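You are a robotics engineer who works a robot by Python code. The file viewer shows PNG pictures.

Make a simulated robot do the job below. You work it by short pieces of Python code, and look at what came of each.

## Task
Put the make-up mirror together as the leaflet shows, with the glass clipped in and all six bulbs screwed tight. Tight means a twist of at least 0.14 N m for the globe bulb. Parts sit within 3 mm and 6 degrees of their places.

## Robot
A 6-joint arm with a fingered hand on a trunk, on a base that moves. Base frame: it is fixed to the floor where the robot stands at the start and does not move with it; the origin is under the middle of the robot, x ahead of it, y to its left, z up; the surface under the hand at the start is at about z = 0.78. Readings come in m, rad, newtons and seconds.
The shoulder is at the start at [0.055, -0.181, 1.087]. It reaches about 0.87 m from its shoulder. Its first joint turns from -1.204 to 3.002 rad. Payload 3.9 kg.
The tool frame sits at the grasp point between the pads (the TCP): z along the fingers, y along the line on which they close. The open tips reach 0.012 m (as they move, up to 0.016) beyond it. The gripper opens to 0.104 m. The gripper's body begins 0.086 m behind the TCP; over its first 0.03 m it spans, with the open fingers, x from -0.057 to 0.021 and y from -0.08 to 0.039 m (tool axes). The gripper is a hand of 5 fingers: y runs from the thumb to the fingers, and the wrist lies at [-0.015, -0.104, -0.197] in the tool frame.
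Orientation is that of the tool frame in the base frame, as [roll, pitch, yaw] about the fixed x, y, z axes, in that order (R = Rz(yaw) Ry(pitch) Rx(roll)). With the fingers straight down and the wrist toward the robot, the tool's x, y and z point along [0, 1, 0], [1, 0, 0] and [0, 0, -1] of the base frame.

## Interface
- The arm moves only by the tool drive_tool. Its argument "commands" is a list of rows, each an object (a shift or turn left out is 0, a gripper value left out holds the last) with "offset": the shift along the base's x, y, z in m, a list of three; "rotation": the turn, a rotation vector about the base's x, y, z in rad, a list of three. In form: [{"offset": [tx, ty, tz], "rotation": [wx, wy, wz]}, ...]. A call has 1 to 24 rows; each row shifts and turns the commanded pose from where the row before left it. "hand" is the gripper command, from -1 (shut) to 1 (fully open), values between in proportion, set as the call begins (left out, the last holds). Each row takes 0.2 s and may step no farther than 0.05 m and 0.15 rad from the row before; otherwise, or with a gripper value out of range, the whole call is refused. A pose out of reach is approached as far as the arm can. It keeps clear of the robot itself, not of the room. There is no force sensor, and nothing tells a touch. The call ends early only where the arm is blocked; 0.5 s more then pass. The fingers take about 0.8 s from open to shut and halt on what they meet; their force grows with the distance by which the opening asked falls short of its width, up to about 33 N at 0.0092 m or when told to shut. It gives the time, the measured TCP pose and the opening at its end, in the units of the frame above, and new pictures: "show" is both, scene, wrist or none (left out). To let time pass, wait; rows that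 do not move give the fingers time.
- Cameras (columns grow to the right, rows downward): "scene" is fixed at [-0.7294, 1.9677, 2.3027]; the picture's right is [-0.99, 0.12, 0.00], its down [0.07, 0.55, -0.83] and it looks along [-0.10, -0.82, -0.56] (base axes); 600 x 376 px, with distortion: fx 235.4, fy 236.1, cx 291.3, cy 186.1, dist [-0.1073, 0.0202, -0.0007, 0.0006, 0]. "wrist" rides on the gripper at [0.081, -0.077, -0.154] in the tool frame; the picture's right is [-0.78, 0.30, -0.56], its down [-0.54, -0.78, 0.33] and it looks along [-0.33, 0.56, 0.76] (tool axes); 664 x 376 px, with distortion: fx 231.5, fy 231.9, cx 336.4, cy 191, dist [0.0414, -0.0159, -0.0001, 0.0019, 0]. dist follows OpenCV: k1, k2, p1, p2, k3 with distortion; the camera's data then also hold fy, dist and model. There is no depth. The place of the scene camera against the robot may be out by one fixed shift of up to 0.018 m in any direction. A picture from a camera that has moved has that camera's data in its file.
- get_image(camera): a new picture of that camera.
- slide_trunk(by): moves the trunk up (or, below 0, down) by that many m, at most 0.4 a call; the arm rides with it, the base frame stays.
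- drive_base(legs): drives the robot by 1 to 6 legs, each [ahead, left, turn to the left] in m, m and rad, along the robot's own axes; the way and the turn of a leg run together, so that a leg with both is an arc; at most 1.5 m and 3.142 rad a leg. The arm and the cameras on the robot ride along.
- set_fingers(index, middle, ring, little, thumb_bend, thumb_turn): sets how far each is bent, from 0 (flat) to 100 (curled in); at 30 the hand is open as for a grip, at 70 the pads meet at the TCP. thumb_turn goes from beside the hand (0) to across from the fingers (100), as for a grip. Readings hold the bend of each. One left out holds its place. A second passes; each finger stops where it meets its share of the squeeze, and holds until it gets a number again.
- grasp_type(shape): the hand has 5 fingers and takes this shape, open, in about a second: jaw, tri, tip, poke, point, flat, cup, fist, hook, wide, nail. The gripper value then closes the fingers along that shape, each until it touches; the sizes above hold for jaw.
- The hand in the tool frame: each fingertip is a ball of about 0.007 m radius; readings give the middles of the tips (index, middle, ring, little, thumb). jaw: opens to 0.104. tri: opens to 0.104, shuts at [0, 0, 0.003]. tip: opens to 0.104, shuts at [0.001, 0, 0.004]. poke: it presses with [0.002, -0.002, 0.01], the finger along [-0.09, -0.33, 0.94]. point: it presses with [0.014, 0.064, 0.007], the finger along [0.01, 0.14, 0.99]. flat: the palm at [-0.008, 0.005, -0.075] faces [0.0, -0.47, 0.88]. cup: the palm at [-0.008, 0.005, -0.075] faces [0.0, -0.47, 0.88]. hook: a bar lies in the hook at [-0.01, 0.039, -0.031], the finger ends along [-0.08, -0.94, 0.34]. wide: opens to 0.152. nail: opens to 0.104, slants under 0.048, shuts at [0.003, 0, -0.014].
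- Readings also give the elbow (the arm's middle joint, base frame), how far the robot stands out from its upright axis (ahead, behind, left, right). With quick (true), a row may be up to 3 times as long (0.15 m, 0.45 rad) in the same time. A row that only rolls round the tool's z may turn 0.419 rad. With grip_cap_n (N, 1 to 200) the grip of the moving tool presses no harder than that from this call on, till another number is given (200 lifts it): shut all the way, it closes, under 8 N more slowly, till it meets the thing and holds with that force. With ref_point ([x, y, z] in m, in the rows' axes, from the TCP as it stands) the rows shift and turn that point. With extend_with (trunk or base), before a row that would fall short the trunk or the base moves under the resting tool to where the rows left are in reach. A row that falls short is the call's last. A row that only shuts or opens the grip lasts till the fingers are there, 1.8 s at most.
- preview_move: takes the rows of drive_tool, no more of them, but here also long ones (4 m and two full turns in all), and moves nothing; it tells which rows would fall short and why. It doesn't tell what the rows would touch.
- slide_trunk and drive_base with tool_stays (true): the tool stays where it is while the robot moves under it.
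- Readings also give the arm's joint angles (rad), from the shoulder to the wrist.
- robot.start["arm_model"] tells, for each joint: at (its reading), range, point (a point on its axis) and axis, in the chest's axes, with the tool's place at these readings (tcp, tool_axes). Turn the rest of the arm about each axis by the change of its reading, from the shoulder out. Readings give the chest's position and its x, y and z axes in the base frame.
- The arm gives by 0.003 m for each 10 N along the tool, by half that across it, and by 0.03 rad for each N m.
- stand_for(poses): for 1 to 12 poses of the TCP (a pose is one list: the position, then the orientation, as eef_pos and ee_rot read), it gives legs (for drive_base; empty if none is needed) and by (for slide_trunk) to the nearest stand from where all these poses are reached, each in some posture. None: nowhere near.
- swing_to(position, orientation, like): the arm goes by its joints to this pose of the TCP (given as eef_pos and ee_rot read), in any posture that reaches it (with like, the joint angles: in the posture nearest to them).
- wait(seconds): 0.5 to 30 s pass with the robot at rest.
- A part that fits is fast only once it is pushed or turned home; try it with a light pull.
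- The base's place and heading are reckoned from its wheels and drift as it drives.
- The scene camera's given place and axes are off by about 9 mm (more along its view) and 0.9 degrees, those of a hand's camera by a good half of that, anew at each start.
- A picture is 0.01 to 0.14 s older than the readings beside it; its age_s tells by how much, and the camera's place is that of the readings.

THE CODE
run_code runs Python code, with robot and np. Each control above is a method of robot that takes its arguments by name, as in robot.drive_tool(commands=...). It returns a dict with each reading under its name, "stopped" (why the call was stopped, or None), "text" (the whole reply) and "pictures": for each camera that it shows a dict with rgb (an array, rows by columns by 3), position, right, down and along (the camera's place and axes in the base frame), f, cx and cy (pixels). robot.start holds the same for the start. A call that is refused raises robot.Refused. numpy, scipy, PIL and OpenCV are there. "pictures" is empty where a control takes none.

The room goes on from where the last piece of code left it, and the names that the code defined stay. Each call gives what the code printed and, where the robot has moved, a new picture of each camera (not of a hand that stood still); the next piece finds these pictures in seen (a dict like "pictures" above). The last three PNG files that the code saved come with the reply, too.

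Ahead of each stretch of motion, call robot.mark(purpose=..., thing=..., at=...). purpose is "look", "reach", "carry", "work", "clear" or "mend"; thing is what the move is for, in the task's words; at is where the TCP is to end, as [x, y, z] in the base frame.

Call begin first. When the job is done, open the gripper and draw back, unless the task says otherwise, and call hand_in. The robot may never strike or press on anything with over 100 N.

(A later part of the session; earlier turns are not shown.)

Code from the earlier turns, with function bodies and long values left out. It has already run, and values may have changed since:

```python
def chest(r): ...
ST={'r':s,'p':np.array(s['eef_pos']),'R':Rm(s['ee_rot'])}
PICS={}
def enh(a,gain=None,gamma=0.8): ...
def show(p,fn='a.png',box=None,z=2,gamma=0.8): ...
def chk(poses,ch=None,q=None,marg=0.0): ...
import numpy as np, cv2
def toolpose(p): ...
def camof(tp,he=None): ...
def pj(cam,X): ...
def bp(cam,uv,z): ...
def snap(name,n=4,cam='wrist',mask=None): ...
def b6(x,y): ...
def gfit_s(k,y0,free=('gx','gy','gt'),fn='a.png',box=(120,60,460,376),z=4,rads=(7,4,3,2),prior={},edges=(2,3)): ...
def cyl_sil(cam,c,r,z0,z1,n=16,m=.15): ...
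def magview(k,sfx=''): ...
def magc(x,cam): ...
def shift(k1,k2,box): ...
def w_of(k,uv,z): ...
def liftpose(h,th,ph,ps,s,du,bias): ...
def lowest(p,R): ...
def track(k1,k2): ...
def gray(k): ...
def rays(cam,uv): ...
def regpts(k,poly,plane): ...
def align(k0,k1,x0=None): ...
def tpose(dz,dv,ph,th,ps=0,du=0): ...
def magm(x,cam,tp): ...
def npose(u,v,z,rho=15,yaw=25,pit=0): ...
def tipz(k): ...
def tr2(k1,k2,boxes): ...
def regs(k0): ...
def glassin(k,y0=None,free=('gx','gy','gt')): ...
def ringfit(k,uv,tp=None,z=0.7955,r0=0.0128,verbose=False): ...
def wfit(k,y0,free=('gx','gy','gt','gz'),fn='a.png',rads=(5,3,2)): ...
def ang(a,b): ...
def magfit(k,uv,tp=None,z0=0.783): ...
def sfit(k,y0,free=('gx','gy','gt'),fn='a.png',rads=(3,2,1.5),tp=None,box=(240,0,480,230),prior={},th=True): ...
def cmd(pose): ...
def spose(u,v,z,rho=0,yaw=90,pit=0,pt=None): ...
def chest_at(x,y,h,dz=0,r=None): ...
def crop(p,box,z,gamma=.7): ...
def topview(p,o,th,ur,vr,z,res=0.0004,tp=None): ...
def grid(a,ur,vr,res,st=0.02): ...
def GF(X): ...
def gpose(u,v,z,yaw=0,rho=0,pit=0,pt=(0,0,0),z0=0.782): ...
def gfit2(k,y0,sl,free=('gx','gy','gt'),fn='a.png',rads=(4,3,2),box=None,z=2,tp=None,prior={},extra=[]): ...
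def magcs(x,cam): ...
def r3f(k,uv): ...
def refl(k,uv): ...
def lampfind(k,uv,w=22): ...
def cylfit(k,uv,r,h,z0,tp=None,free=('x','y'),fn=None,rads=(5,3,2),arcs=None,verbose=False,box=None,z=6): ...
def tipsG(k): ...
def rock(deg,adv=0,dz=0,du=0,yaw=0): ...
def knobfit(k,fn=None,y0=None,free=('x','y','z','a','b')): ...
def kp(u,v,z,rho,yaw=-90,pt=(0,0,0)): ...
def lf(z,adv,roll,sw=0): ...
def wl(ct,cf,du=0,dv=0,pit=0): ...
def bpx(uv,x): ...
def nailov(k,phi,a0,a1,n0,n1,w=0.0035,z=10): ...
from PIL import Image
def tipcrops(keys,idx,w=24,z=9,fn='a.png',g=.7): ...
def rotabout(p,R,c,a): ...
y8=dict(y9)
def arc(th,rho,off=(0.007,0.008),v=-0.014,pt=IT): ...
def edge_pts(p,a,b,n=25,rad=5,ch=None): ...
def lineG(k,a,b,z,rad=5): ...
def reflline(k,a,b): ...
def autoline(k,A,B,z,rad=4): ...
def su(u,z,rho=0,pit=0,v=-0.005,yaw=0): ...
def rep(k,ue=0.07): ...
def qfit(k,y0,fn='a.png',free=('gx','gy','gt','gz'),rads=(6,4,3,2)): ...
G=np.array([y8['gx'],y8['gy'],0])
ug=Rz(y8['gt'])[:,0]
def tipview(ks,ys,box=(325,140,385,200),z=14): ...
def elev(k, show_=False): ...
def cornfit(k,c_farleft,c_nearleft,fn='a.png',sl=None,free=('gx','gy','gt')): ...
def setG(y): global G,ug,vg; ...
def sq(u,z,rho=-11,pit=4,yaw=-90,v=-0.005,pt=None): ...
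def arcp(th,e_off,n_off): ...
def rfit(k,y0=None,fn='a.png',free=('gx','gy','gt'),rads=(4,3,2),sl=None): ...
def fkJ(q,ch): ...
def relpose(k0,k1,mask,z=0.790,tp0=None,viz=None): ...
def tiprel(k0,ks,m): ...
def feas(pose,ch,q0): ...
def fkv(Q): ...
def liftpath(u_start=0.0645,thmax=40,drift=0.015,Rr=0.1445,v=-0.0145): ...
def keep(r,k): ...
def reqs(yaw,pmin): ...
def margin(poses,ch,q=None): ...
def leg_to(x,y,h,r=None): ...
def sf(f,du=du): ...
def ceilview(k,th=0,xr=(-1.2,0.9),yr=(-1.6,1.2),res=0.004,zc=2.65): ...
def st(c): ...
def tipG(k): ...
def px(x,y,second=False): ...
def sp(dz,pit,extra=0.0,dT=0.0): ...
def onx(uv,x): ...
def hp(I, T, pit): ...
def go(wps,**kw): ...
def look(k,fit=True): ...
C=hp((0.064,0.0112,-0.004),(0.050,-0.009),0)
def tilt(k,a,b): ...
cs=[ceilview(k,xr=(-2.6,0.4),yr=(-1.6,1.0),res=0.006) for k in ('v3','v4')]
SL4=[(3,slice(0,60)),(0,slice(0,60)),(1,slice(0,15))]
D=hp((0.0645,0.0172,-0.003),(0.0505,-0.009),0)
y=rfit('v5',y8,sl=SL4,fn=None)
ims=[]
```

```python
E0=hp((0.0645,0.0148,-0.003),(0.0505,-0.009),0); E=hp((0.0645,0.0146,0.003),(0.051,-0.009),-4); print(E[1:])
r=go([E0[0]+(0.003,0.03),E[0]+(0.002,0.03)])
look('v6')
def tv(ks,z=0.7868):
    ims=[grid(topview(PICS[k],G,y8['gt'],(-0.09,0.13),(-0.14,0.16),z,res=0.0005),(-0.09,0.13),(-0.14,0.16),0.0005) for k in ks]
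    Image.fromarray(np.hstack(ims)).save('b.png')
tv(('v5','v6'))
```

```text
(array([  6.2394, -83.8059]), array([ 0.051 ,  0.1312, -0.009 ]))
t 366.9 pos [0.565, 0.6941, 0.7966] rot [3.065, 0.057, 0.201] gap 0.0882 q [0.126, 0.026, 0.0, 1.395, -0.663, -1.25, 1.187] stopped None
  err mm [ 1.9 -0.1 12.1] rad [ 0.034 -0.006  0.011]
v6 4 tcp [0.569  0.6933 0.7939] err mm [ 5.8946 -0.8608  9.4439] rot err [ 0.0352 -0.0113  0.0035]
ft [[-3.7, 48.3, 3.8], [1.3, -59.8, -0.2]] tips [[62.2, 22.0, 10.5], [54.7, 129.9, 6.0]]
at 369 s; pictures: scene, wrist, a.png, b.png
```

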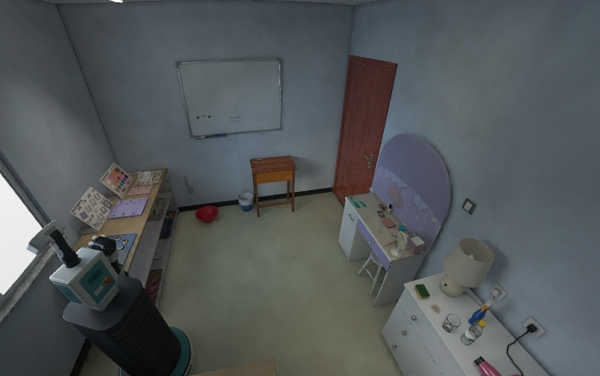

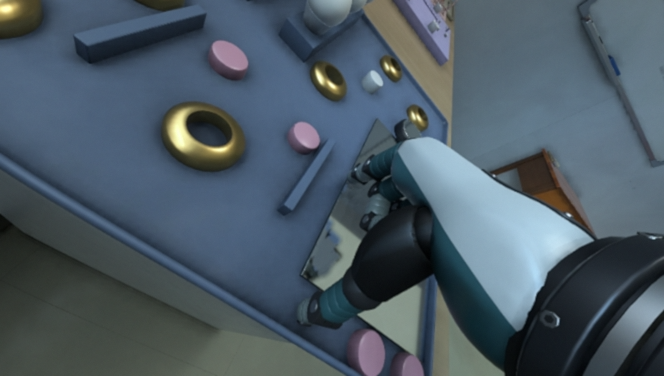

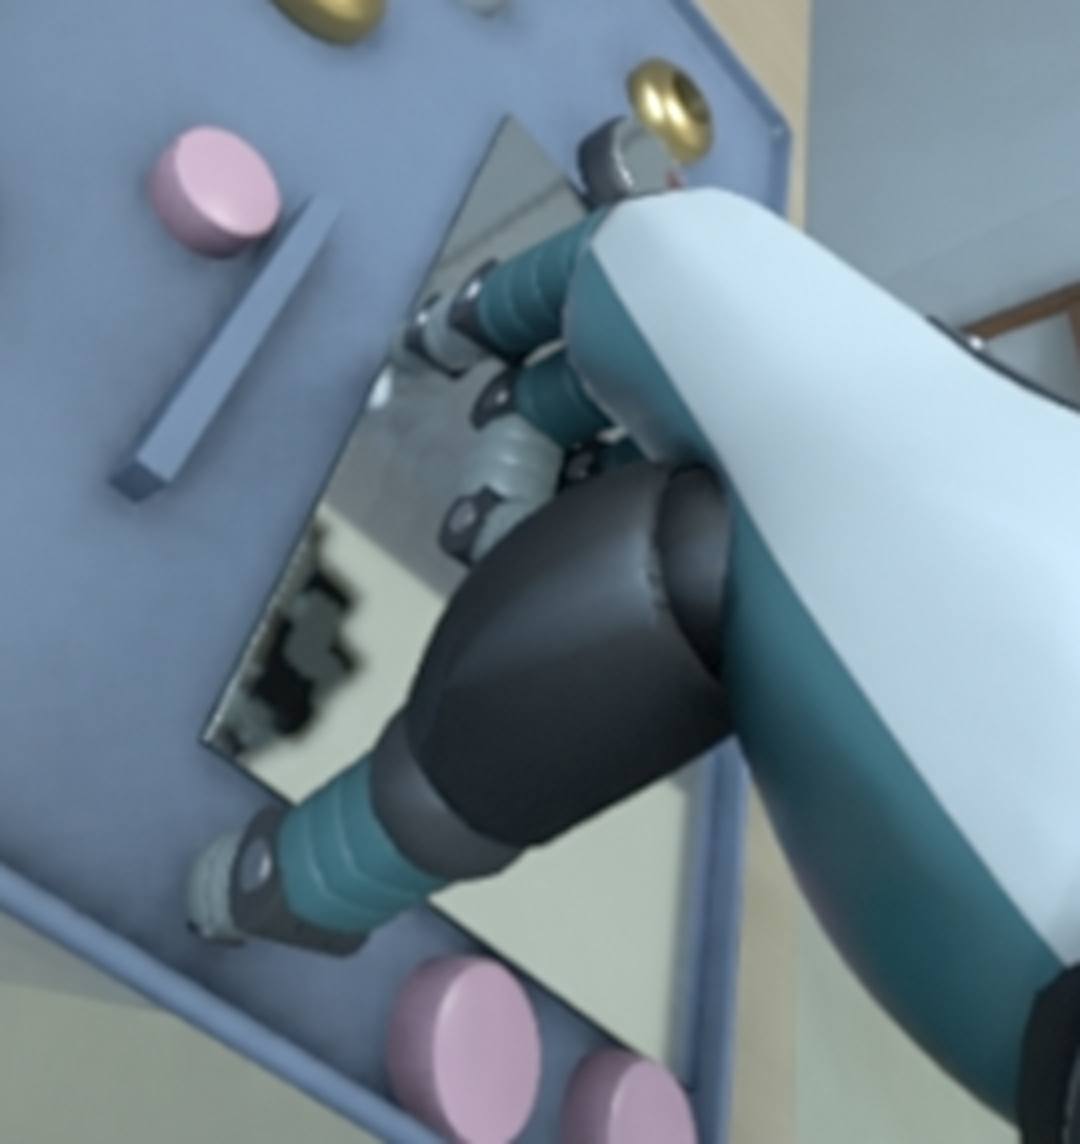

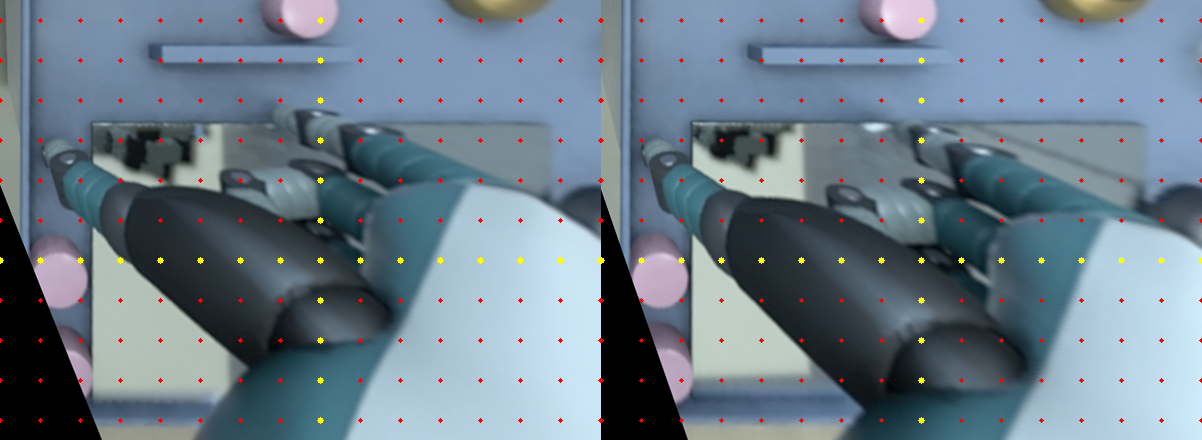

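```python
L=[]
for k,p in PICS.items():
    r=p.get('r',{})
    if r.get('shape') in('wide','jaw') and 'fingertips' in r and np.linalg.norm(np.array(p['position'])-np.array(r['eef_pos']))<0.3:
        ft=(np.array(r['fingertips'])*1000).round(1); L.append(k)
        print(k,r['shape'],r['time'],r['finger_gap'],[int(b) for b in r['bend']],ft.tolist(),np.round(r['eef_pos'],3),np.round(r['ee_rot'],2))
```

```text
-3.14  0.    1.69]
g4 wide 19.3 0.132 [24, 23, 23, 22, 0, 100] [[6.6, 69.4, -4.9], [-10.9, 72.0, -5.2], [-26.6, 70.1, -5.9], [-43.1, 63.2, -22.6], [-0.1, -73.1, -6.7]] [0.538 0.539 0.786] [-3.14  0.01  1.68]
g5 wide 20.9 0.1518 [14, 16, 13, 1, 0, 100] [[5.7, 83.8, -13.5], [-11.3, 83.1, -13.0], [-27.0, 83.3, -15.7], [-45.3, 76.2, -36.3], [-1.2, -82.1, -14.5]] [0.538 0.54  0.785] [3.12 0.   1.69]
g6 wide 23.4 0.1519 [14, 16, 13, 1, 0, 100] [[5.7, 83.8, -13.5], [-11.3, 83.1, -13.0], [-26.5, 83.8, -17.0], [-44.9, 75.7, -35.1], [-0.5, -83.4, -15.9]] [0.557 0.54  0.783] [3.09 0.   1.69]
g7 wide 24.8 0.1468 [19, 18, 16, 9, 0, 100] [[5.8, 76.8, -8.9], [-11.4, 80.1, -10.1], [-27.4, 79.4, -12.9], [-43.9, 70.9, -31.0], [-0.6, -81.9, -13.6]] [0.557 0.54  0.781] [3.14 0.   1.69]
g8 wide 25.3 0.1431 [22, 20, 16, 9, 0, 100] [[5.6, 73.1, -6.2], [-11.2, 77.1, -8.9], [-27.4, 79.4, -12.9], [-43.9, 70.9, -31.0], [0.2, -79.1, -10.6]] [0.552 0.541 0.784] [-3.13  0.    1.69]
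g9 wide 27.7 0.1516 [14, 16, 13, 0, 0, 100] [[6.3, 83.4, -15.1], [-12.0, 83.0, -12.3], [-26.2, 83.2, -17.3], [-45.5, 78.0, -36.9], [-0.1, -83.4, -15.1]] [0.518 0.397 0.801] [-3.03  0.12  1.7 ]
g10 wide 30.8 0.1516 [14, 16, 13, 0, 0, 100] [[6.4, 82.6, -14.0], [-12.0, 83.0, -12.3], [-26.2, 83.2, -17.3], [-45.5, 78.0, -36.9], [-0.1, -83.4, -15.1]] [0.546 0.426 0.789] [-3.03  0.12  1.7 ]
g11 wide 32.5 0.1515 [14, 16, 13, 0, 0, 100] [[5.5, 83.4, -13.5], [-12.0, 83.0, -12.3], [-26.2, 83.2, -17.3], [-45.5, 78.0, -36.9], [-0.1, -83.4, -15.1]] [0.555 0.438 0.788] [-3.03  0.12  1.7 ]
g12 wide 34.9 0.1441 [18, 18, 16, 3, 0, 100] [[6.2, 78.8, -10.0], [-11.1, 78.7, -9.4], [-27.0, 79.9, -14.1], [-45.2, 74.6, -34.3], [0.2, -80.3, -10.7]] [0.547 0.557 0.794] [-3.14  0.01  1.81]
g13 wide 36.3 0.1442 [17, 19, 16, 3, 0, 100] [[6.2, 78.8, -10.0], [-11.1, 78.7, -9.4], [-27.0, 79.9, -14.1], [-45.2, 74.6, -34.3], [-0.1, -80.1, -11.9]] [0.55  0.554 0.783] [-3.14  0.01  1.82]
g14 wide 37.5 0.1442 [17, 18, 16, 3, 0, 100] [[6.2, 78.8, -10.0], [-11.1, 78.7, -9.4], [-27.0, 79.9, -14.1], [-45.2, 74.6, -34.3], [-0.2, -79.5, -11.2]] [0.561 0.506 0.796] [3.13 0.   1.82]
g15 wide 38.8 0.1447 [17, 18, 16, 3, 0, 100] [[6.2, 78.8, -10.0], [-11.3, 79.7, -10.1], [-27.0, 79.9, -14.1], [-45.2, 74.6, -34.3], [0.1, -80.7, -12.3]] [0.562 0.508 0.779] [3.13 0.01 1.82]
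g16 wide 40.3 0.1353 [22, 20, 22, 19, 0, 100] [[6.0, 71.9, -6.3], [-11.4, 77.0, -6.9], [-27.2, 71.7, -7.5], [-42.7, 64.8, -24.9], [0.2, -76.5, -6.8]] [0.561 0.509 0.783] [3.13 0.01 1.82]
g17 wide 41.6 0.1313 [25, 23, 22, 23, 0, 100] [[6.2, 69.1, -3.2], [-11.4, 72.2, -4.9], [-27.1, 70.7, -7.6], [-42.8, 62.9, -24.0], [-0.3, -74.5, -6.8]] [0.563 0.507 0.788] [3.13 0.01 1.82]
g18 wide 43.2 0.1423 [18, 19, 17, 4, 0, 100] [[6.2, 78.3, -10.3], [-11.7, 78.8, -9.2], [-27.5, 79.6, -11.8], [-44.8, 74.6, -34.0], [0.0, -79.4, -10.2]] [0.56  0.507 0.781] [3.13 0.01 1.82]
g19 wide 44.5 0.1277 [22, 22, 24, 29, 0, 100] [[5.6, 72.0, -4.4], [-10.4, 74.5, -4.2], [-28.1, 69.5, -5.8], [-42.8, 57.2, -18.9], [1.1, -73.9, -6.9]] [0.56  0.506 0.788] [3.11 0.01 1.82]
g20 wide 45.0 0.1284 [22, 22, 24, 29, 0, 100] [[5.6, 72.0, -4.4], [-10.4, 74.5, -4.2], [-28.1, 69.5, -5.8], [-42.0, 58.1, -19.4], [1.1, -73.9, -6.9]] [0.56  0.506 0.787] [3.11 0.01 1.82]
g21 wide 47.5 0.1434 [18, 18, 16, 8, 0, 100] [[6.2, 77.0, -10.1], [-11.8, 79.5, -11.3], [-26.3, 78.5, -12.5], [-44.0, 73.0, -31.1], [0.0, -80.3, -10.6]] [0.56  0.507 0.779] [ 3.12 -0.06  1.82]
g22 wide 48.8 0.1304 [22, 20, 21, 23, 0, 100] [[5.7, 72.5, -6.4], [-10.4, 76.3, -4.8], [-28.2, 73.1, -9.0], [-44.1, 61.5, -22.2], [1.0, -73.9, -7.2]] [0.56  0.505 0.785] [ 3.12 -0.06  1.82]
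g23 wide 50.1 0.1297 [22, 21, 21, 24, 0, 100] [[5.8, 71.9, -6.2], [-11.2, 75.7, -4.7], [-28.4, 72.7, -8.4], [-42.6, 62.2, -22.9], [0.8, -73.9, -5.6]] [0.561 0.507 0.786] [ 3.12 -0.06  1.82]
g24 wide 51.2 0.1253 [25, 23, 22, 28, 0, 100] [[5.8, 67.9, -3.0], [-10.8, 71.9, -3.2], [-27.6, 70.6, -7.2], [-42.8, 59.9, -21.5], [0.8, -70.0, -4.5]] [0.563 0.507 0.789] [ 3.14 -0.06  1.82]
w1 wide 118.9 0.1354 [21, 21, 19, 9, 0, 100] [[5.9, 73.9, -6.6], [-10.8, 75.1, -6.6], [-26.8, 75.4, -9.4], [-43.5, 71.2, -30.7], [-0.3, -75.2, -7.2]] [0.553 0.513 0.796] [-3.14  0.05  1.74]
w2 wide 119.6 0.1354 [21, 21, 19, 9, 0, 100] [[5.9, 73.9, -6.6], [-10.8, 75.1, -6.6], [-26.8, 75.4, -9.4], [-43.5, 71.2, -30.7], [-0.3, -75.2, -7.2]] [0.558 0.508 0.788] [-3.14  0.05  1.74]
w3 wide 120.9 0.1359 [20, 21, 19, 10, 0, 100] [[5.7, 74.6, -7.8], [-10.5, 75.5, -7.1], [-27.0, 75.6, -9.1], [-43.7, 70.8, -30.3], [0.5, -75.8, -7.2]] [0.558 0.508 0.782] [3.12 0.06 1.73]
w4 wide 121.8 0.1375 [20, 20, 23, 17, 0, 100] [[5.5, 76.4, -8.4], [-11.0, 75.8, -9.1], [-28.7, 69.9, -6.7], [-44.1, 66.7, -25.9], [-0.5, -74.7, -7.1]] [0.559 0.509 0.783] [-3.13  0.06  1.74]
w5 wide 122.4 0.1371 [20, 20, 22, 17, 0, 100] [[5.5, 76.4, -8.4], [-11.1, 77.2, -9.9], [-28.1, 71.1, -6.9], [-44.1, 66.7, -25.9], [-0.5, -74.7, -7.1]] [0.56  0.509 0.782] [-3.13  0.06  1.73]
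w6 wide 122.9 0.1371 [20, 20, 22, 17, 0, 100] [[5.5, 76.4, -8.4], [-9.9, 77.3, -9.5], [-28.1, 71.1, -6.9], [-44.1, 66.7, -25.9], [-0.5, -74.7, -7.1]] [0.559 0.508 0.782] [-3.13  0.06  1.73]
w7 wide 123.9 0.1312 [24, 23, 22, 15, 0, 100] [[5.8, 69.6, -6.0], [-10.3, 72.0, -5.0], [-27.2, 73.2, -6.9], [-43.1, 66.4, -27.3], [0.2, -68.5, -4.2]] [0.558 0.509 0.789] [-3.14  0.05  1.74]
w8 wide 125.9 0.0685 [46, 44, 44, 45, 42, 99] [[5.6, 38.1, 4.2], [-11.5, 41.1, 4.0], [-27.2, 41.3, 0.7], [-42.9, 43.1, -13.1], [0.8, -41.7, 3.2]] [0.539 0.453 0.819] [-3.14  0.01  1.75]
w9 wide 128.8 0.0667 [45, 45, 44, 45, 44, 99] [[6.3, 39.3, 3.8], [-10.4, 40.1, 4.2], [-27.2, 41.3, 0.7], [-42.9, 43.1, -13.1], [0.8, -41.7, 3.2]] [0.61  0.466 0.835] [-3.14  0.01  1.75]
m2 wide 217.5 0.1455 [17, 18, 15, 3, 0, 100] [[6.6, 79.5, -12.0], [-11.3, 80.2, -11.4], [-27.1, 81.7, -14.4], [-44.8, 76.3, -34.8], [0.8, -81.1, -11.8]] [0.564 0.572 0.82 ] [ 3.14 -0.01  1.81]
m3 wide 221.4 0.1397 [19, 20, 18, 8, 0, 100] [[6.7, 75.6, -9.3], [-11.1, 77.3, -7.8], [-27.3, 76.8, -11.1], [-44.1, 71.7, -30.5], [-0.4, -77.4, -8.7]] [0.558 0.57  0.785] [-3.14  0.06  1.81]
m4 wide 222.3 0.1397 [19, 20, 18, 8, 0, 100] [[6.7, 75.6, -9.3], [-11.1, 77.3, -7.8], [-27.3, 76.8, -11.1], [-44.1, 71.7, -30.5], [-0.4, -77.4, -8.7]] [0.558 0.569 0.785] [ 3.14 -0.07  1.81]
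m5 wide 223.2 0.1368 [22, 21, 21, 17, 0, 100] [[5.9, 73.1, -5.9], [-10.1, 74.5, -8.0], [-27.1, 73.4, -8.0], [-42.7, 67.6, -25.8], [1.3, -75.9, -7.9]] [0.562 0.569 0.781] [ 3.12 -0.06  1.81]
m6 wide 225.1 0.132 [25, 23, 23, 19, 0, 100] [[6.1, 68.8, -3.9], [-11.1, 71.2, -4.5], [-26.9, 71.7, -7.0], [-42.7, 65.3, -25.2], [-0.4, -73.6, -6.9]] [0.558 0.569 0.798] [ 2.95 -0.06  1.82]
m7 wide 226.8 0.1221 [26, 26, 24, 18, 0, 97] [[6.2, 66.5, -2.6], [-11.0, 67.3, -1.0], [-27.3, 68.7, -4.6], [-43.6, 66.4, -24.9], [3.5, -70.7, -4.0]] [0.612 0.58  0.794] [ 3.06 -0.07  1.81]
m8 wide 226.8 0.1221 [26, 26, 24, 18, 0, 97] [[6.2, 66.5, -2.6], [-11.0, 67.3, -1.0], [-27.3, 68.7, -4.6], [-43.6, 66.4, -24.9], [3.5, -70.7, -4.0]] [0.612 0.58  0.794] [ 3.06 -0.07  1.81]
m9 wide 228.9 0.14 [21, 21, 18, 9, 0, 100] [[6.0, 74.0, -7.8], [-11.3, 75.8, -7.1], [-27.3, 75.9, -10.4], [-44.0, 71.9, -31.9], [-0.3, -75.4, -8.5]] [0.611 0.58  0.787] [ 3.14 -0.07  1.8 ]
m10 wide 230.0 0.1381 [23, 22, 21, 17, 0, 100] [[6.2, 72.1, -7.0], [-9.7, 73.9, -6.5], [-26.9, 73.0, -8.1], [-42.6, 67.6, -26.5], [0.1, -76.2, -8.5]] [0.615 0.581 0.782] [ 3.11 -0.05  1.8 ]
m11 wide 231.3 0.1329 [24, 21, 22, 14, 1, 100] [[6.7, 70.1, -5.7], [-11.5, 75.3, -6.8], [-27.3, 71.9, -8.0], [-42.7, 67.8, -28.5], [-0.1, -67.1, -4.2]] [0.617 0.58  0.802] [-2.91 -0.06  1.78]
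p0 wide 231.3 0.1329 [24, 21, 22, 14, 1, 100] [[6.7, 70.1, -5.7], [-11.5, 75.3, -6.8], [-27.3, 71.9, -8.0], [-42.7, 67.8, -28.5], [-0.1, -67.1, -4.2]] [0.617 0.58  0.802] [-2.91 -0.06  1.78]
p1 wide 233.2 0.132 [22, 23, 20, 14, 0, 100] [[6.2, 72.4, -6.2], [-10.6, 71.3, -5.1], [-26.7, 73.5, -9.4], [-42.7, 67.8, -28.5], [-0.1, -72.7, -6.4]] [0.577 0.562 0.806] [-2.89 -0.07  1.59]
at 369 s; pictures: none, as the robot has not moved
```

```python
ims=[]; cam=camof((np.zeros(3),np.eye(3)))
for k in ('v2','t9','g24','g4','w1','m3','m2','g9'):
    a=crop(PICS[k],(280,270,380,376),3.8).copy(); cv2.putText(a,k,(5,25),0,0.9,(255,255,0),2)
    q=pj(cam,np.array(PICS[k]['r']['fingertips'])[[4]])[0]; cv2.circle(a,(int((q[0]-280+.5)*3.8),int((q[1]-270+.5)*3.8)),3,(255,0,0),-1)
    ims.append(a)
Image.fromarray(np.vstack([np.hstack(ims[:4]),np.hstack(ims[4:])])).save('a.png')
show(PICS['p1'],'b.png',z=2)
```

```text
at 369 s; pictures: a.png, b.png
```

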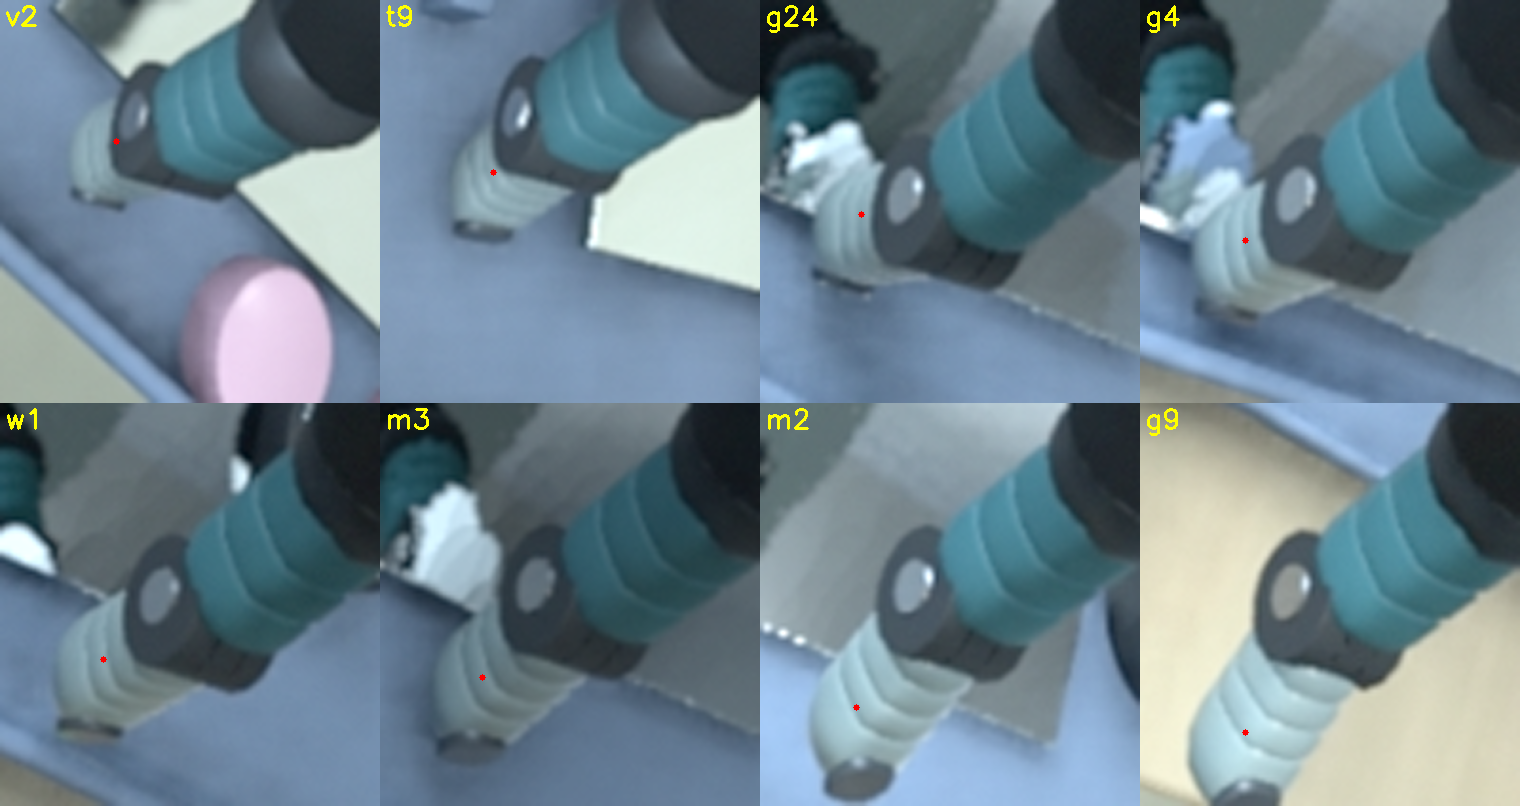

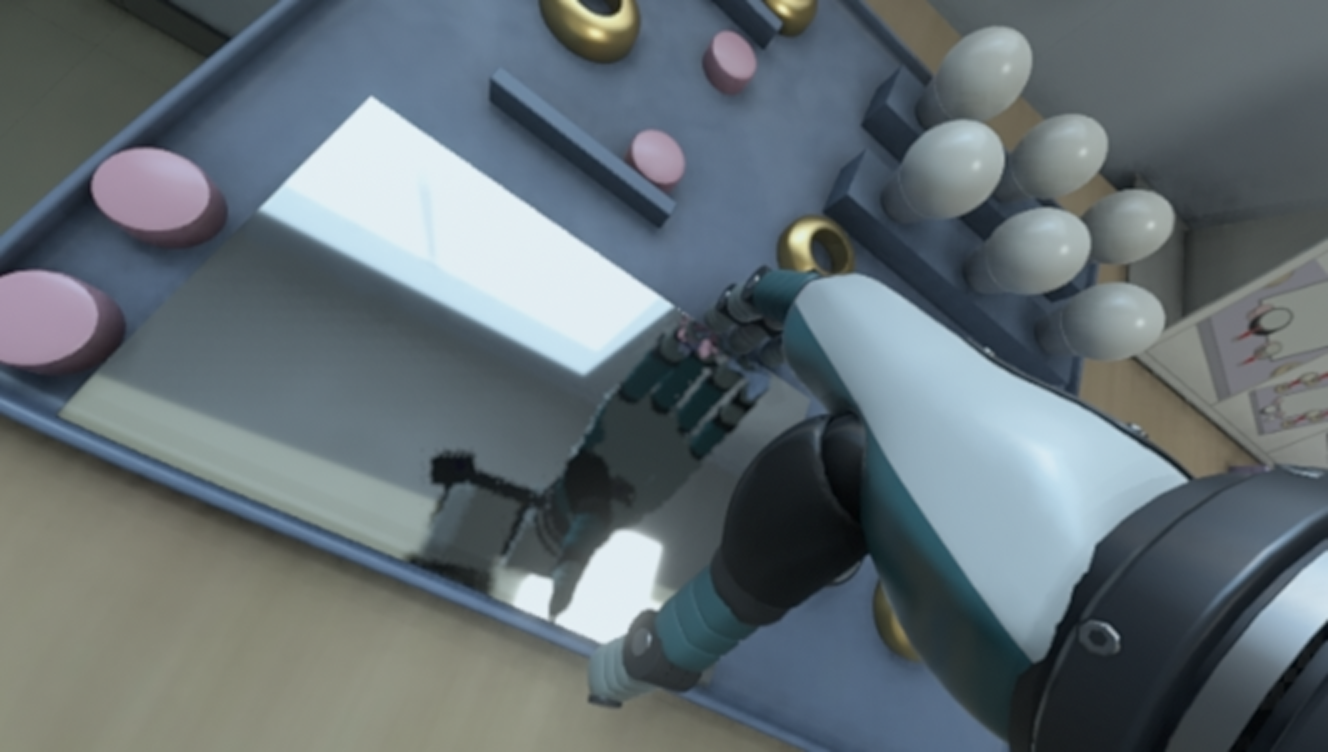

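```python
TW=np.array([0,-0.0715,-0.005]); TWo=np.array([0,-0.0834,-0.015]); TJ=np.array([0,-0.059,0.002]); TC=np.array([0,-0.0095,0.003])
def tq(u,z,rho,yaw,v,pt,pit=0): return sq(u,z,rho,pit,yaw,v,pt)
VT=0.064
ph1=[tq(0.079,0.02,0,0,VT,TW),tq(0.079,-0.012,0,0,VT,TW),tq(0.07,0.02,-12,0,VT,TWo),tq(*arcp(35,-0.005,-0.008),-12,0,VT,TWo),tq(*arcp(65,-0.022,-0.011),-5,0,0.04,TWo)]
def ph3(sg): return [tq(*arcp(68,-0.022,-0.011),rho,sg*yw,0.02,TJ) for yw,rho in ((45,15),(90,25),(135,20),(180,12))]+[tq(*arcp(76,-0.022,-0.009),14,sg*180,0.0,TC),tq(-0.05,0.20,5,sg*180,0,TC)]
r=ST['r']; q0=np.array(r['joint angles']); ch=chest(r)
chk(ph1+ph3(-1)); print(); chk(ph1[-1:]+ph3(1))
print(margin(ph1+ph3(-1),ch,q0).round(2))
```

```text
[0.656 0.693 0.8  ] [ 0.34  0.3   0.    1.27  0.6  -1.05 -0.54] OK
[0.656 0.693 0.768] [ 0.36  0.28  0.    1.14  0.62 -0.96 -0.61] OK
[0.654 0.693 0.773] [ 0.49  0.23  0.    1.01  0.42 -1.13 -0.55] OK
[0.629 0.691 0.824] [ 0.38  0.29  0.    1.32  0.46 -1.32 -0.45] OK
[0.579 0.663 0.865] [ 0.16  0.54  0.    1.63  0.73 -1.26 -0.35] OK
[0.537 0.6   0.907] [-0.18  0.63  0.    1.84  0.03 -0.87  0.78] OK
[0.498 0.584 0.917] [-0.02  0.3   0.    1.68 -0.73 -1.31  1.33] OK
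[0.458 0.595 0.912] [ 0.27  0.24  0.    1.37 -0.75 -1.92  1.71] OK
[0.437 0.632 0.905] [ 0.48  0.29  0.    1.2  -0.28 -2.01  2.39] FAIL 0.135
[0.47  0.614 0.903] [ 0.64  0.27  0.    0.88 -0.34 -2.01  2.4 ] FAIL 0.089
[0.452 0.613 0.989] [ 0.59  0.37  0.    1.41 -0.25 -2.01  2.28] FAIL 0.202

[0.579 0.663 0.865] [ 0.16  0.54  0.    1.63  0.73 -1.26 -0.35] OK
[0.531 0.679 0.907] [ 0.12  0.88  0.    1.5   1.74 -1.34 -1.28] OK
[0.49  0.689 0.917] [ 0.62  0.64  0.    0.89  1.48 -2.01 -1.94] FAIL 0.079
[0.452 0.672 0.912] [ 0.77  0.41  0.    0.82  0.52 -2.01 -2.88] FAIL 0.202
[0.437 0.632 0.905] [ 0.49  0.38  0.    1.27  0.05 -2.01 -3.  ] FAIL 0.256
[0.47  0.614 0.903] [ 0.64  0.32  0.    0.96 -0.14 -2.01 -3.  ] FAIL 0.238
[0.452 0.613 0.989] [ 0.63  0.54  0.    1.46  0.38 -2.01 -3.  ] FAIL 0.306
[ 0.47  0.42  0.35  0.46  0.66  0.67  0.47  0.09 -0.69 -0.45 -1.02]
at 369 s; pictures: none, as the robot has not moved
```

```python
hv=tq(0.084,0.022,0,0,VT,TW)
robot.mark(purpose='mend',thing='glass',at=[float(a) for a in hv[0]])
mid=sq(0.085,0.036,0,0,-70,0.07,(0,0,0))
r=go([(ST['p']+[0,0,0.028],ST['R']),mid],step=0.03,rstep=0.13)
r=robot.grasp_type(shape='wide'); ST['r']=r
r=go([sq(0.14,0.036,0,0,-15,0.064,(0,0,0)),hv],step=0.03,rstep=0.13,hand=0.685)
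look('x1'); print(r['fingertips'],r['finger_gap'])
```

```text
t 370.8 pos [0.5894, 0.6946, 0.8212] rot [-3.141, -0.004, 0.428] gap 0.0976 q [0.131, 0.08, 0.0, 1.531, -0.419, -1.236, 0.913] stopped None
  err mm [-0.8  0.4  0.2] rad [ 0.002 -0.003 -0.001]
t 374.9 pos [0.6618, 0.6933, 0.802] rot [3.136, 0.002, 1.649] gap 0.1274 q [0.332, 0.29, 0.0, 1.304, 0.572, -1.059, -0.515] stopped None
  err mm [ 0.8 -0.5  0. ] rad [-0.002 -0.006 -0.002]
x1 5 tcp [0.6637 0.6951 0.8007] err mm [ 2.7179  1.3092 -1.3433] rot err [ 0.0012 -0.001  -0.0038]
ft [[6.3, 70.4, -4.3], [0.3, -71.0, -5.2]] tips [[225.3, 70.8, 21.5], [83.9, 65.3, 22.3]]
[[0.0063, 0.0704, -0.0043], [-0.0109, 0.0706, -0.0029], [-0.027, 0.0704, -0.0063], [-0.0427, 0.0675, -0.028], [0.0003, -0.071, -0.0052]] 0.1274
at 375 s; pictures: scene, wrist, a.png
```

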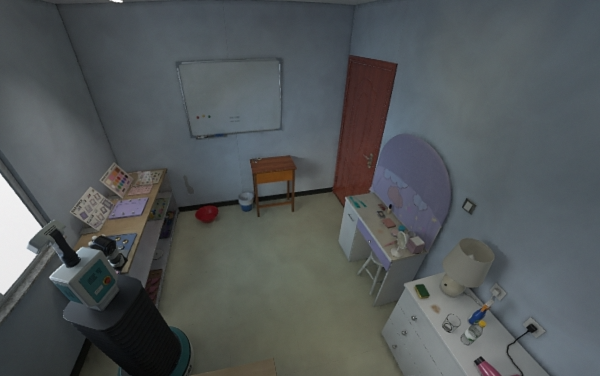

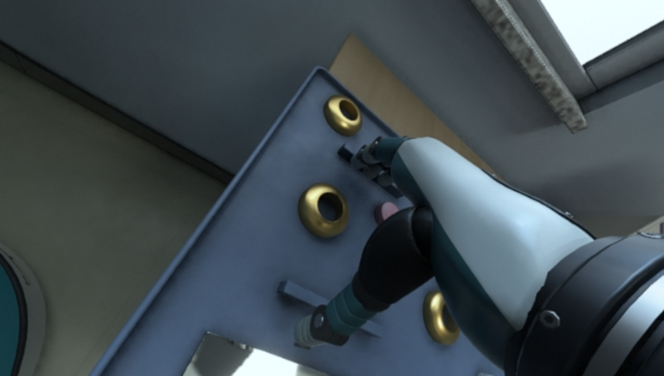

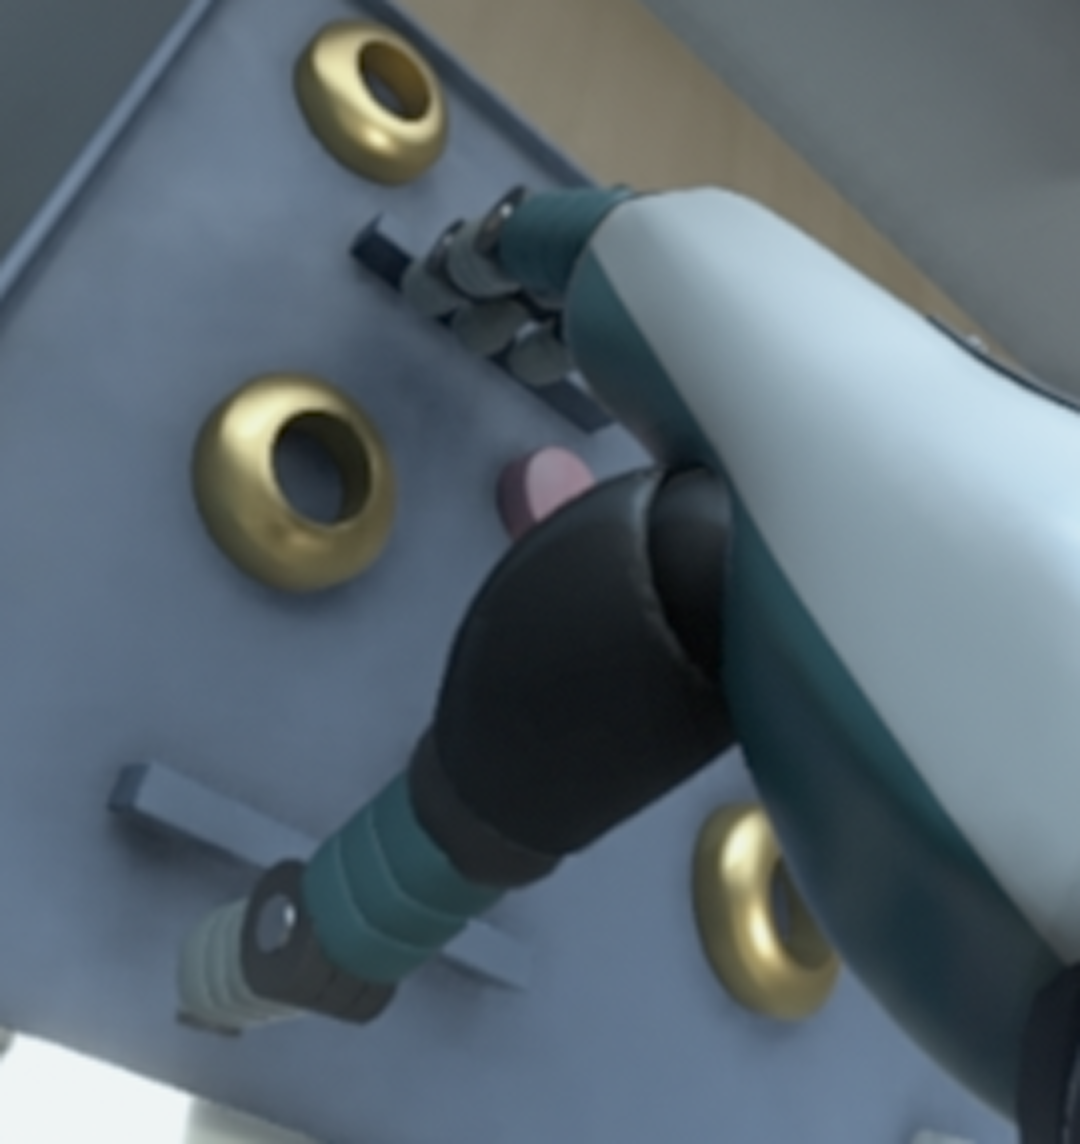

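```python
ur,vr=(0.04,0.28),(-0.04,0.16)
ims=[grid(topview(PICS['x1'],G,y8['gt'],ur,vr,z,res=0.0003),ur,vr,0.0003) for z in (0.7868,0.7935)]
Image.fromarray(np.hstack(ims)).save('a.png')
p=PICS['x1']; cam=camof(toolpose(p)); uv=edge_pts(p,(258,350),(325,373)); print((GF(bp(cam,uv,0.7868))*1000).round(1)[::4])
```

```text
[[ 65.7  82.2 786.8]
 [ 65.7  74.5 786.8]
 [ 65.6  66.5 786.8]
 [ 65.5  58.3 786.8]
 [ 65.5  49.7 786.8]
 [ 65.6  40.8 786.8]
 [ 65.6  31.6 786.8]]
at 375 s; pictures: a.png
```

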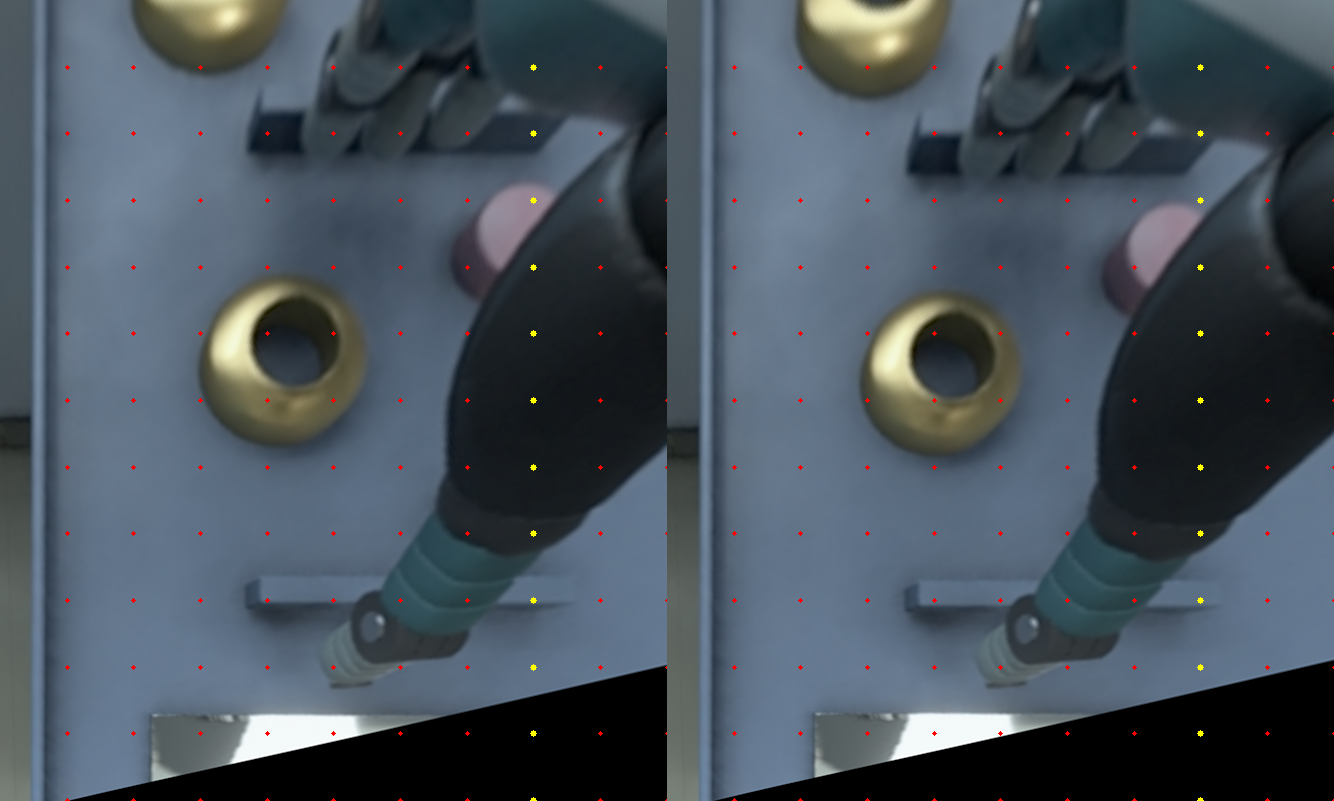

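```python
Gn=G-0.0044*ug; setG(dict(gx=Gn[0],gy=Gn[1],gt=y8['gt'])); OFF=np.array([0.0028,0.0010,-0.0014]); VT=0.065
a=tq(0.084,0.0072,1.5,0,VT,TW); b=tq(0.078,0.0068,1.5,0,VT,TW); c=tq(0.078,-0.0105,0,0,VT,TW)
robot.mark(purpose='mend',thing='glass',at=[float(x) for x in c[0]])
r=go([a+(0.008,0.1),b+(0.003,0.1),c+(0.006,0.1)])
def look2(k):
    snap(k); r=PICS[k]['r']; print('gap',r['finger_gap'],'ft',(np.array(r['fingertips'])[[0,1,2,4]]*1000).round(1).tolist(),'tips',[a.tolist() for a in tipG(k)])
    Image.fromarray(crop(PICS[k],(190,250,430,376),5)).save('a.png')
look2('x2')
```

```text
t 377.2 pos [0.6562, 0.6927, 0.7848] rot [3.119, 0.008, 1.643] gap 0.1294 q [0.319, 0.291, 0.0, 1.251, 0.599, -0.986, -0.553] stopped None
  err mm [ 5.1 -0.9 15.4] rad [-0.006 -0.023 -0.008]
x2 5 tcp [0.6557 0.6941 0.7838] err mm [ 4.5554  0.4649 14.3988] rot err [-0.0044 -0.0214 -0.0098]
gap 0.1294 ft [[6.3, 70.4, -4.3], [-10.0, 72.0, -4.7], [-27.0, 70.4, -6.3], [0.3, -73.2, -6.5]] tips [[221.6, 70.0, 6.0], [77.9, 65.4, 5.3]]
at 377 s; pictures: scene, wrist, a.png
```

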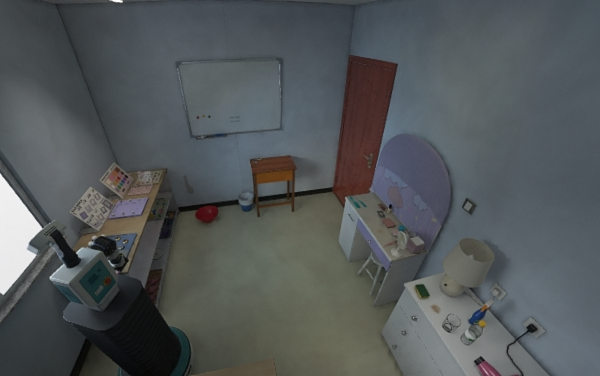

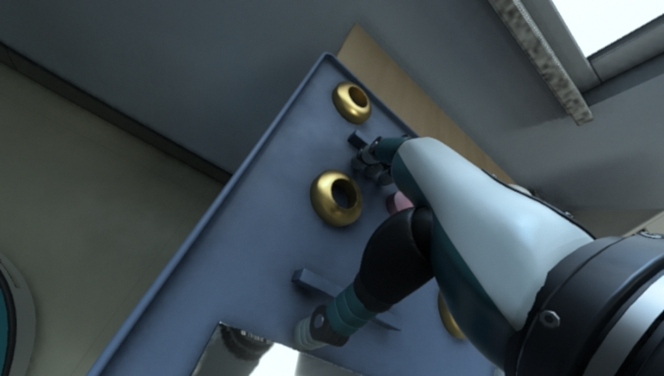

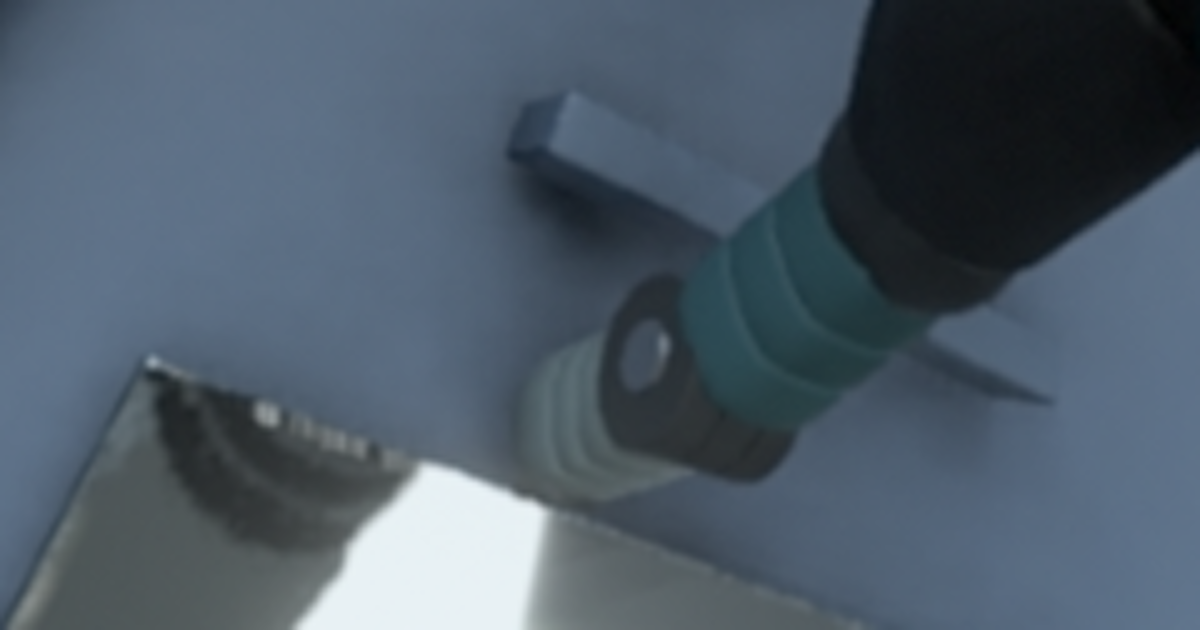

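```python
d=tq(0.0775,-0.012,0,0,VT,TW)
r=go([d+(0.001,0.1)],hand=0.82)
look2('x3')
def edgeu(k,a,b,z=0.7868):
    p=PICS[k]; cam=camof(toolpose(p)); uv=edge_pts(p,a,b); return (GF(bp(cam,uv,z))*1000).round(1)[[0,-1]]
Image.fromarray(np.vstack([crop(PICS[k],(190,250,430,376),5) for k in ('x2','x3')])).save('a.png')
```

```text
t 378.3 pos [0.6589, 0.6937, 0.7817] rot [3.132, 0.004, 1.639] gap 0.1409 q [0.328, 0.283, 0.0, 1.236, 0.588, -0.99, -0.55] stopped None
  err mm [ 8.3  0.2 13.8] rad [-0.003 -0.01  -0.012]
x3 5 tcp [0.6583 0.6944 0.7801] err mm [ 7.6591  0.863  12.161 ] rot err [-0.0012 -0.0098 -0.014 ]
gap 0.1409 ft [[5.9, 75.6, -7.7], [-10.8, 77.6, -9.1], [-27.7, 76.9, -10.7], [0.3, -75.4, -7.2]] tips [[229.4, 69.3, 5.0], [78.4, 65.8, 3.0]]
at 378 s; pictures: scene, wrist, a.png
```

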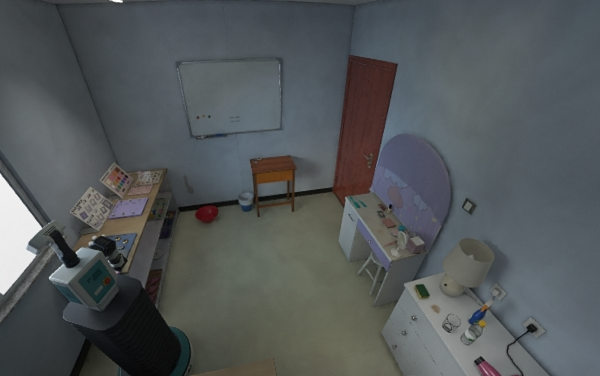

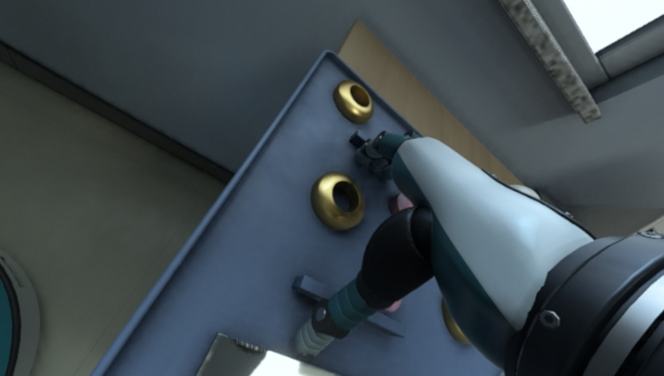

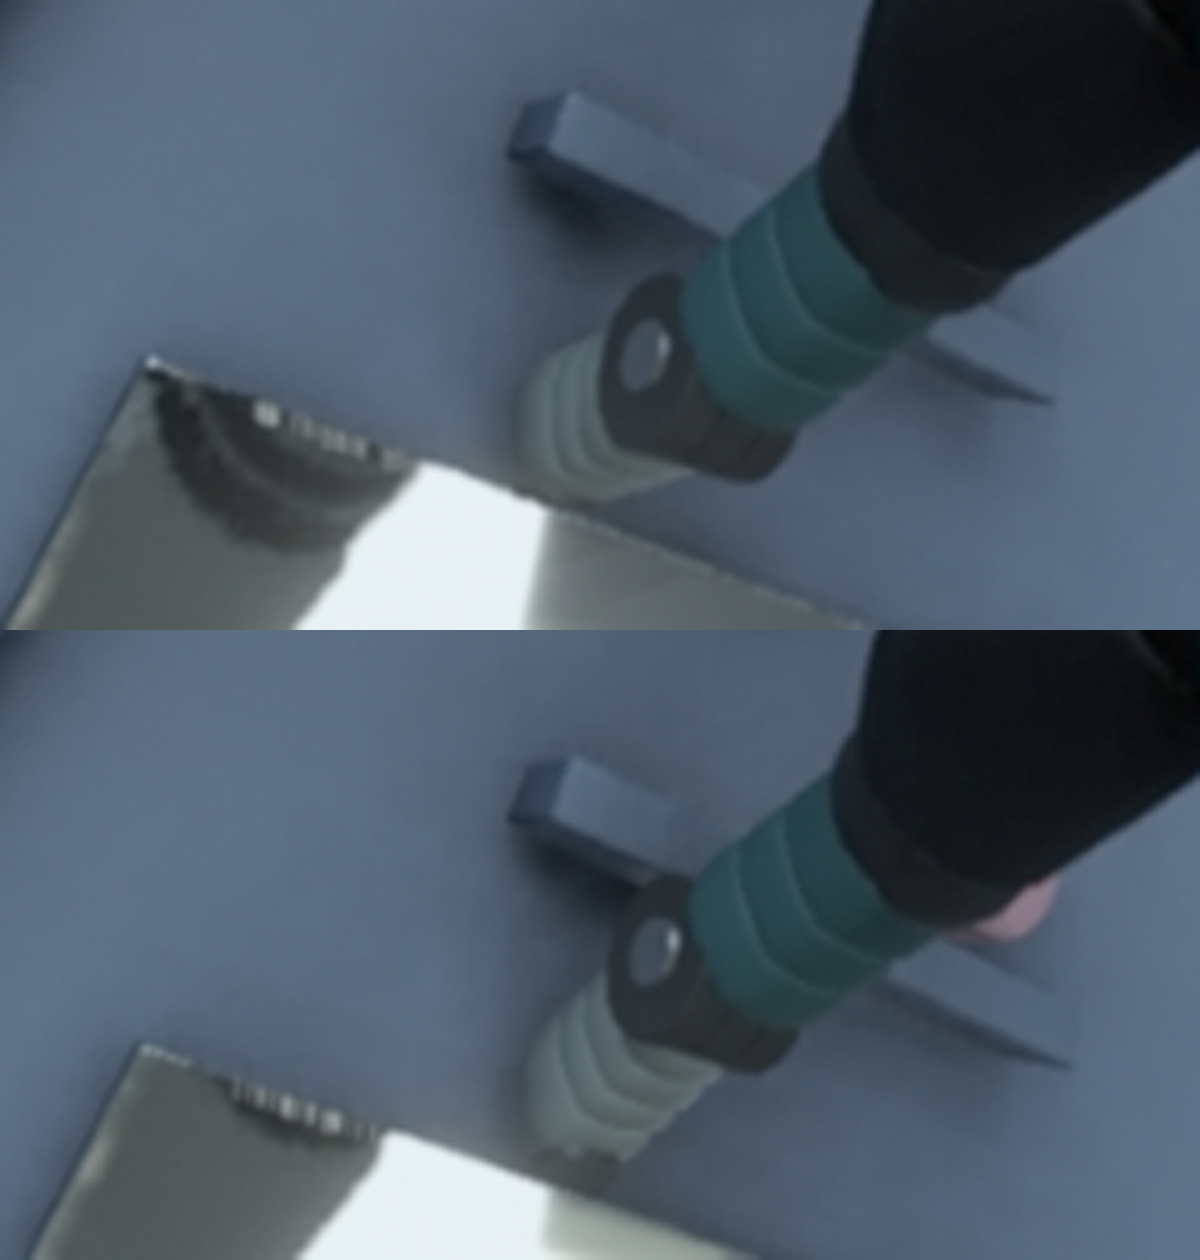

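```python
ur,vr=(0.02,0.12),(0.0,0.14)
ims=[grid(topview(PICS[k],G,y8['gt'],ur,vr,0.7868,res=0.0002),ur,vr,0.0002) for k in ('x2','x3')]
Image.fromarray(np.hstack(ims)).save('a.png')
cs=[ceilview(k,xr=(-0.2,0.9),yr=(-1.0,1.4),res=0.003) for k in ('x1','x2','x3')]
Image.fromarray(np.hstack([np.clip(c*1.3,0,255).astype(np.uint8) for c in cs])).save('b.png')
for k in ('x1','x2','x3'): print(GF(camof(toolpose(PICS[k]))[0]))
```

```text
[0.08   0.1433 0.9525]
[0.0694 0.1445 0.9335]
[0.0741 0.1443 0.931 ]
at 378 s; pictures: a.png, b.png
```

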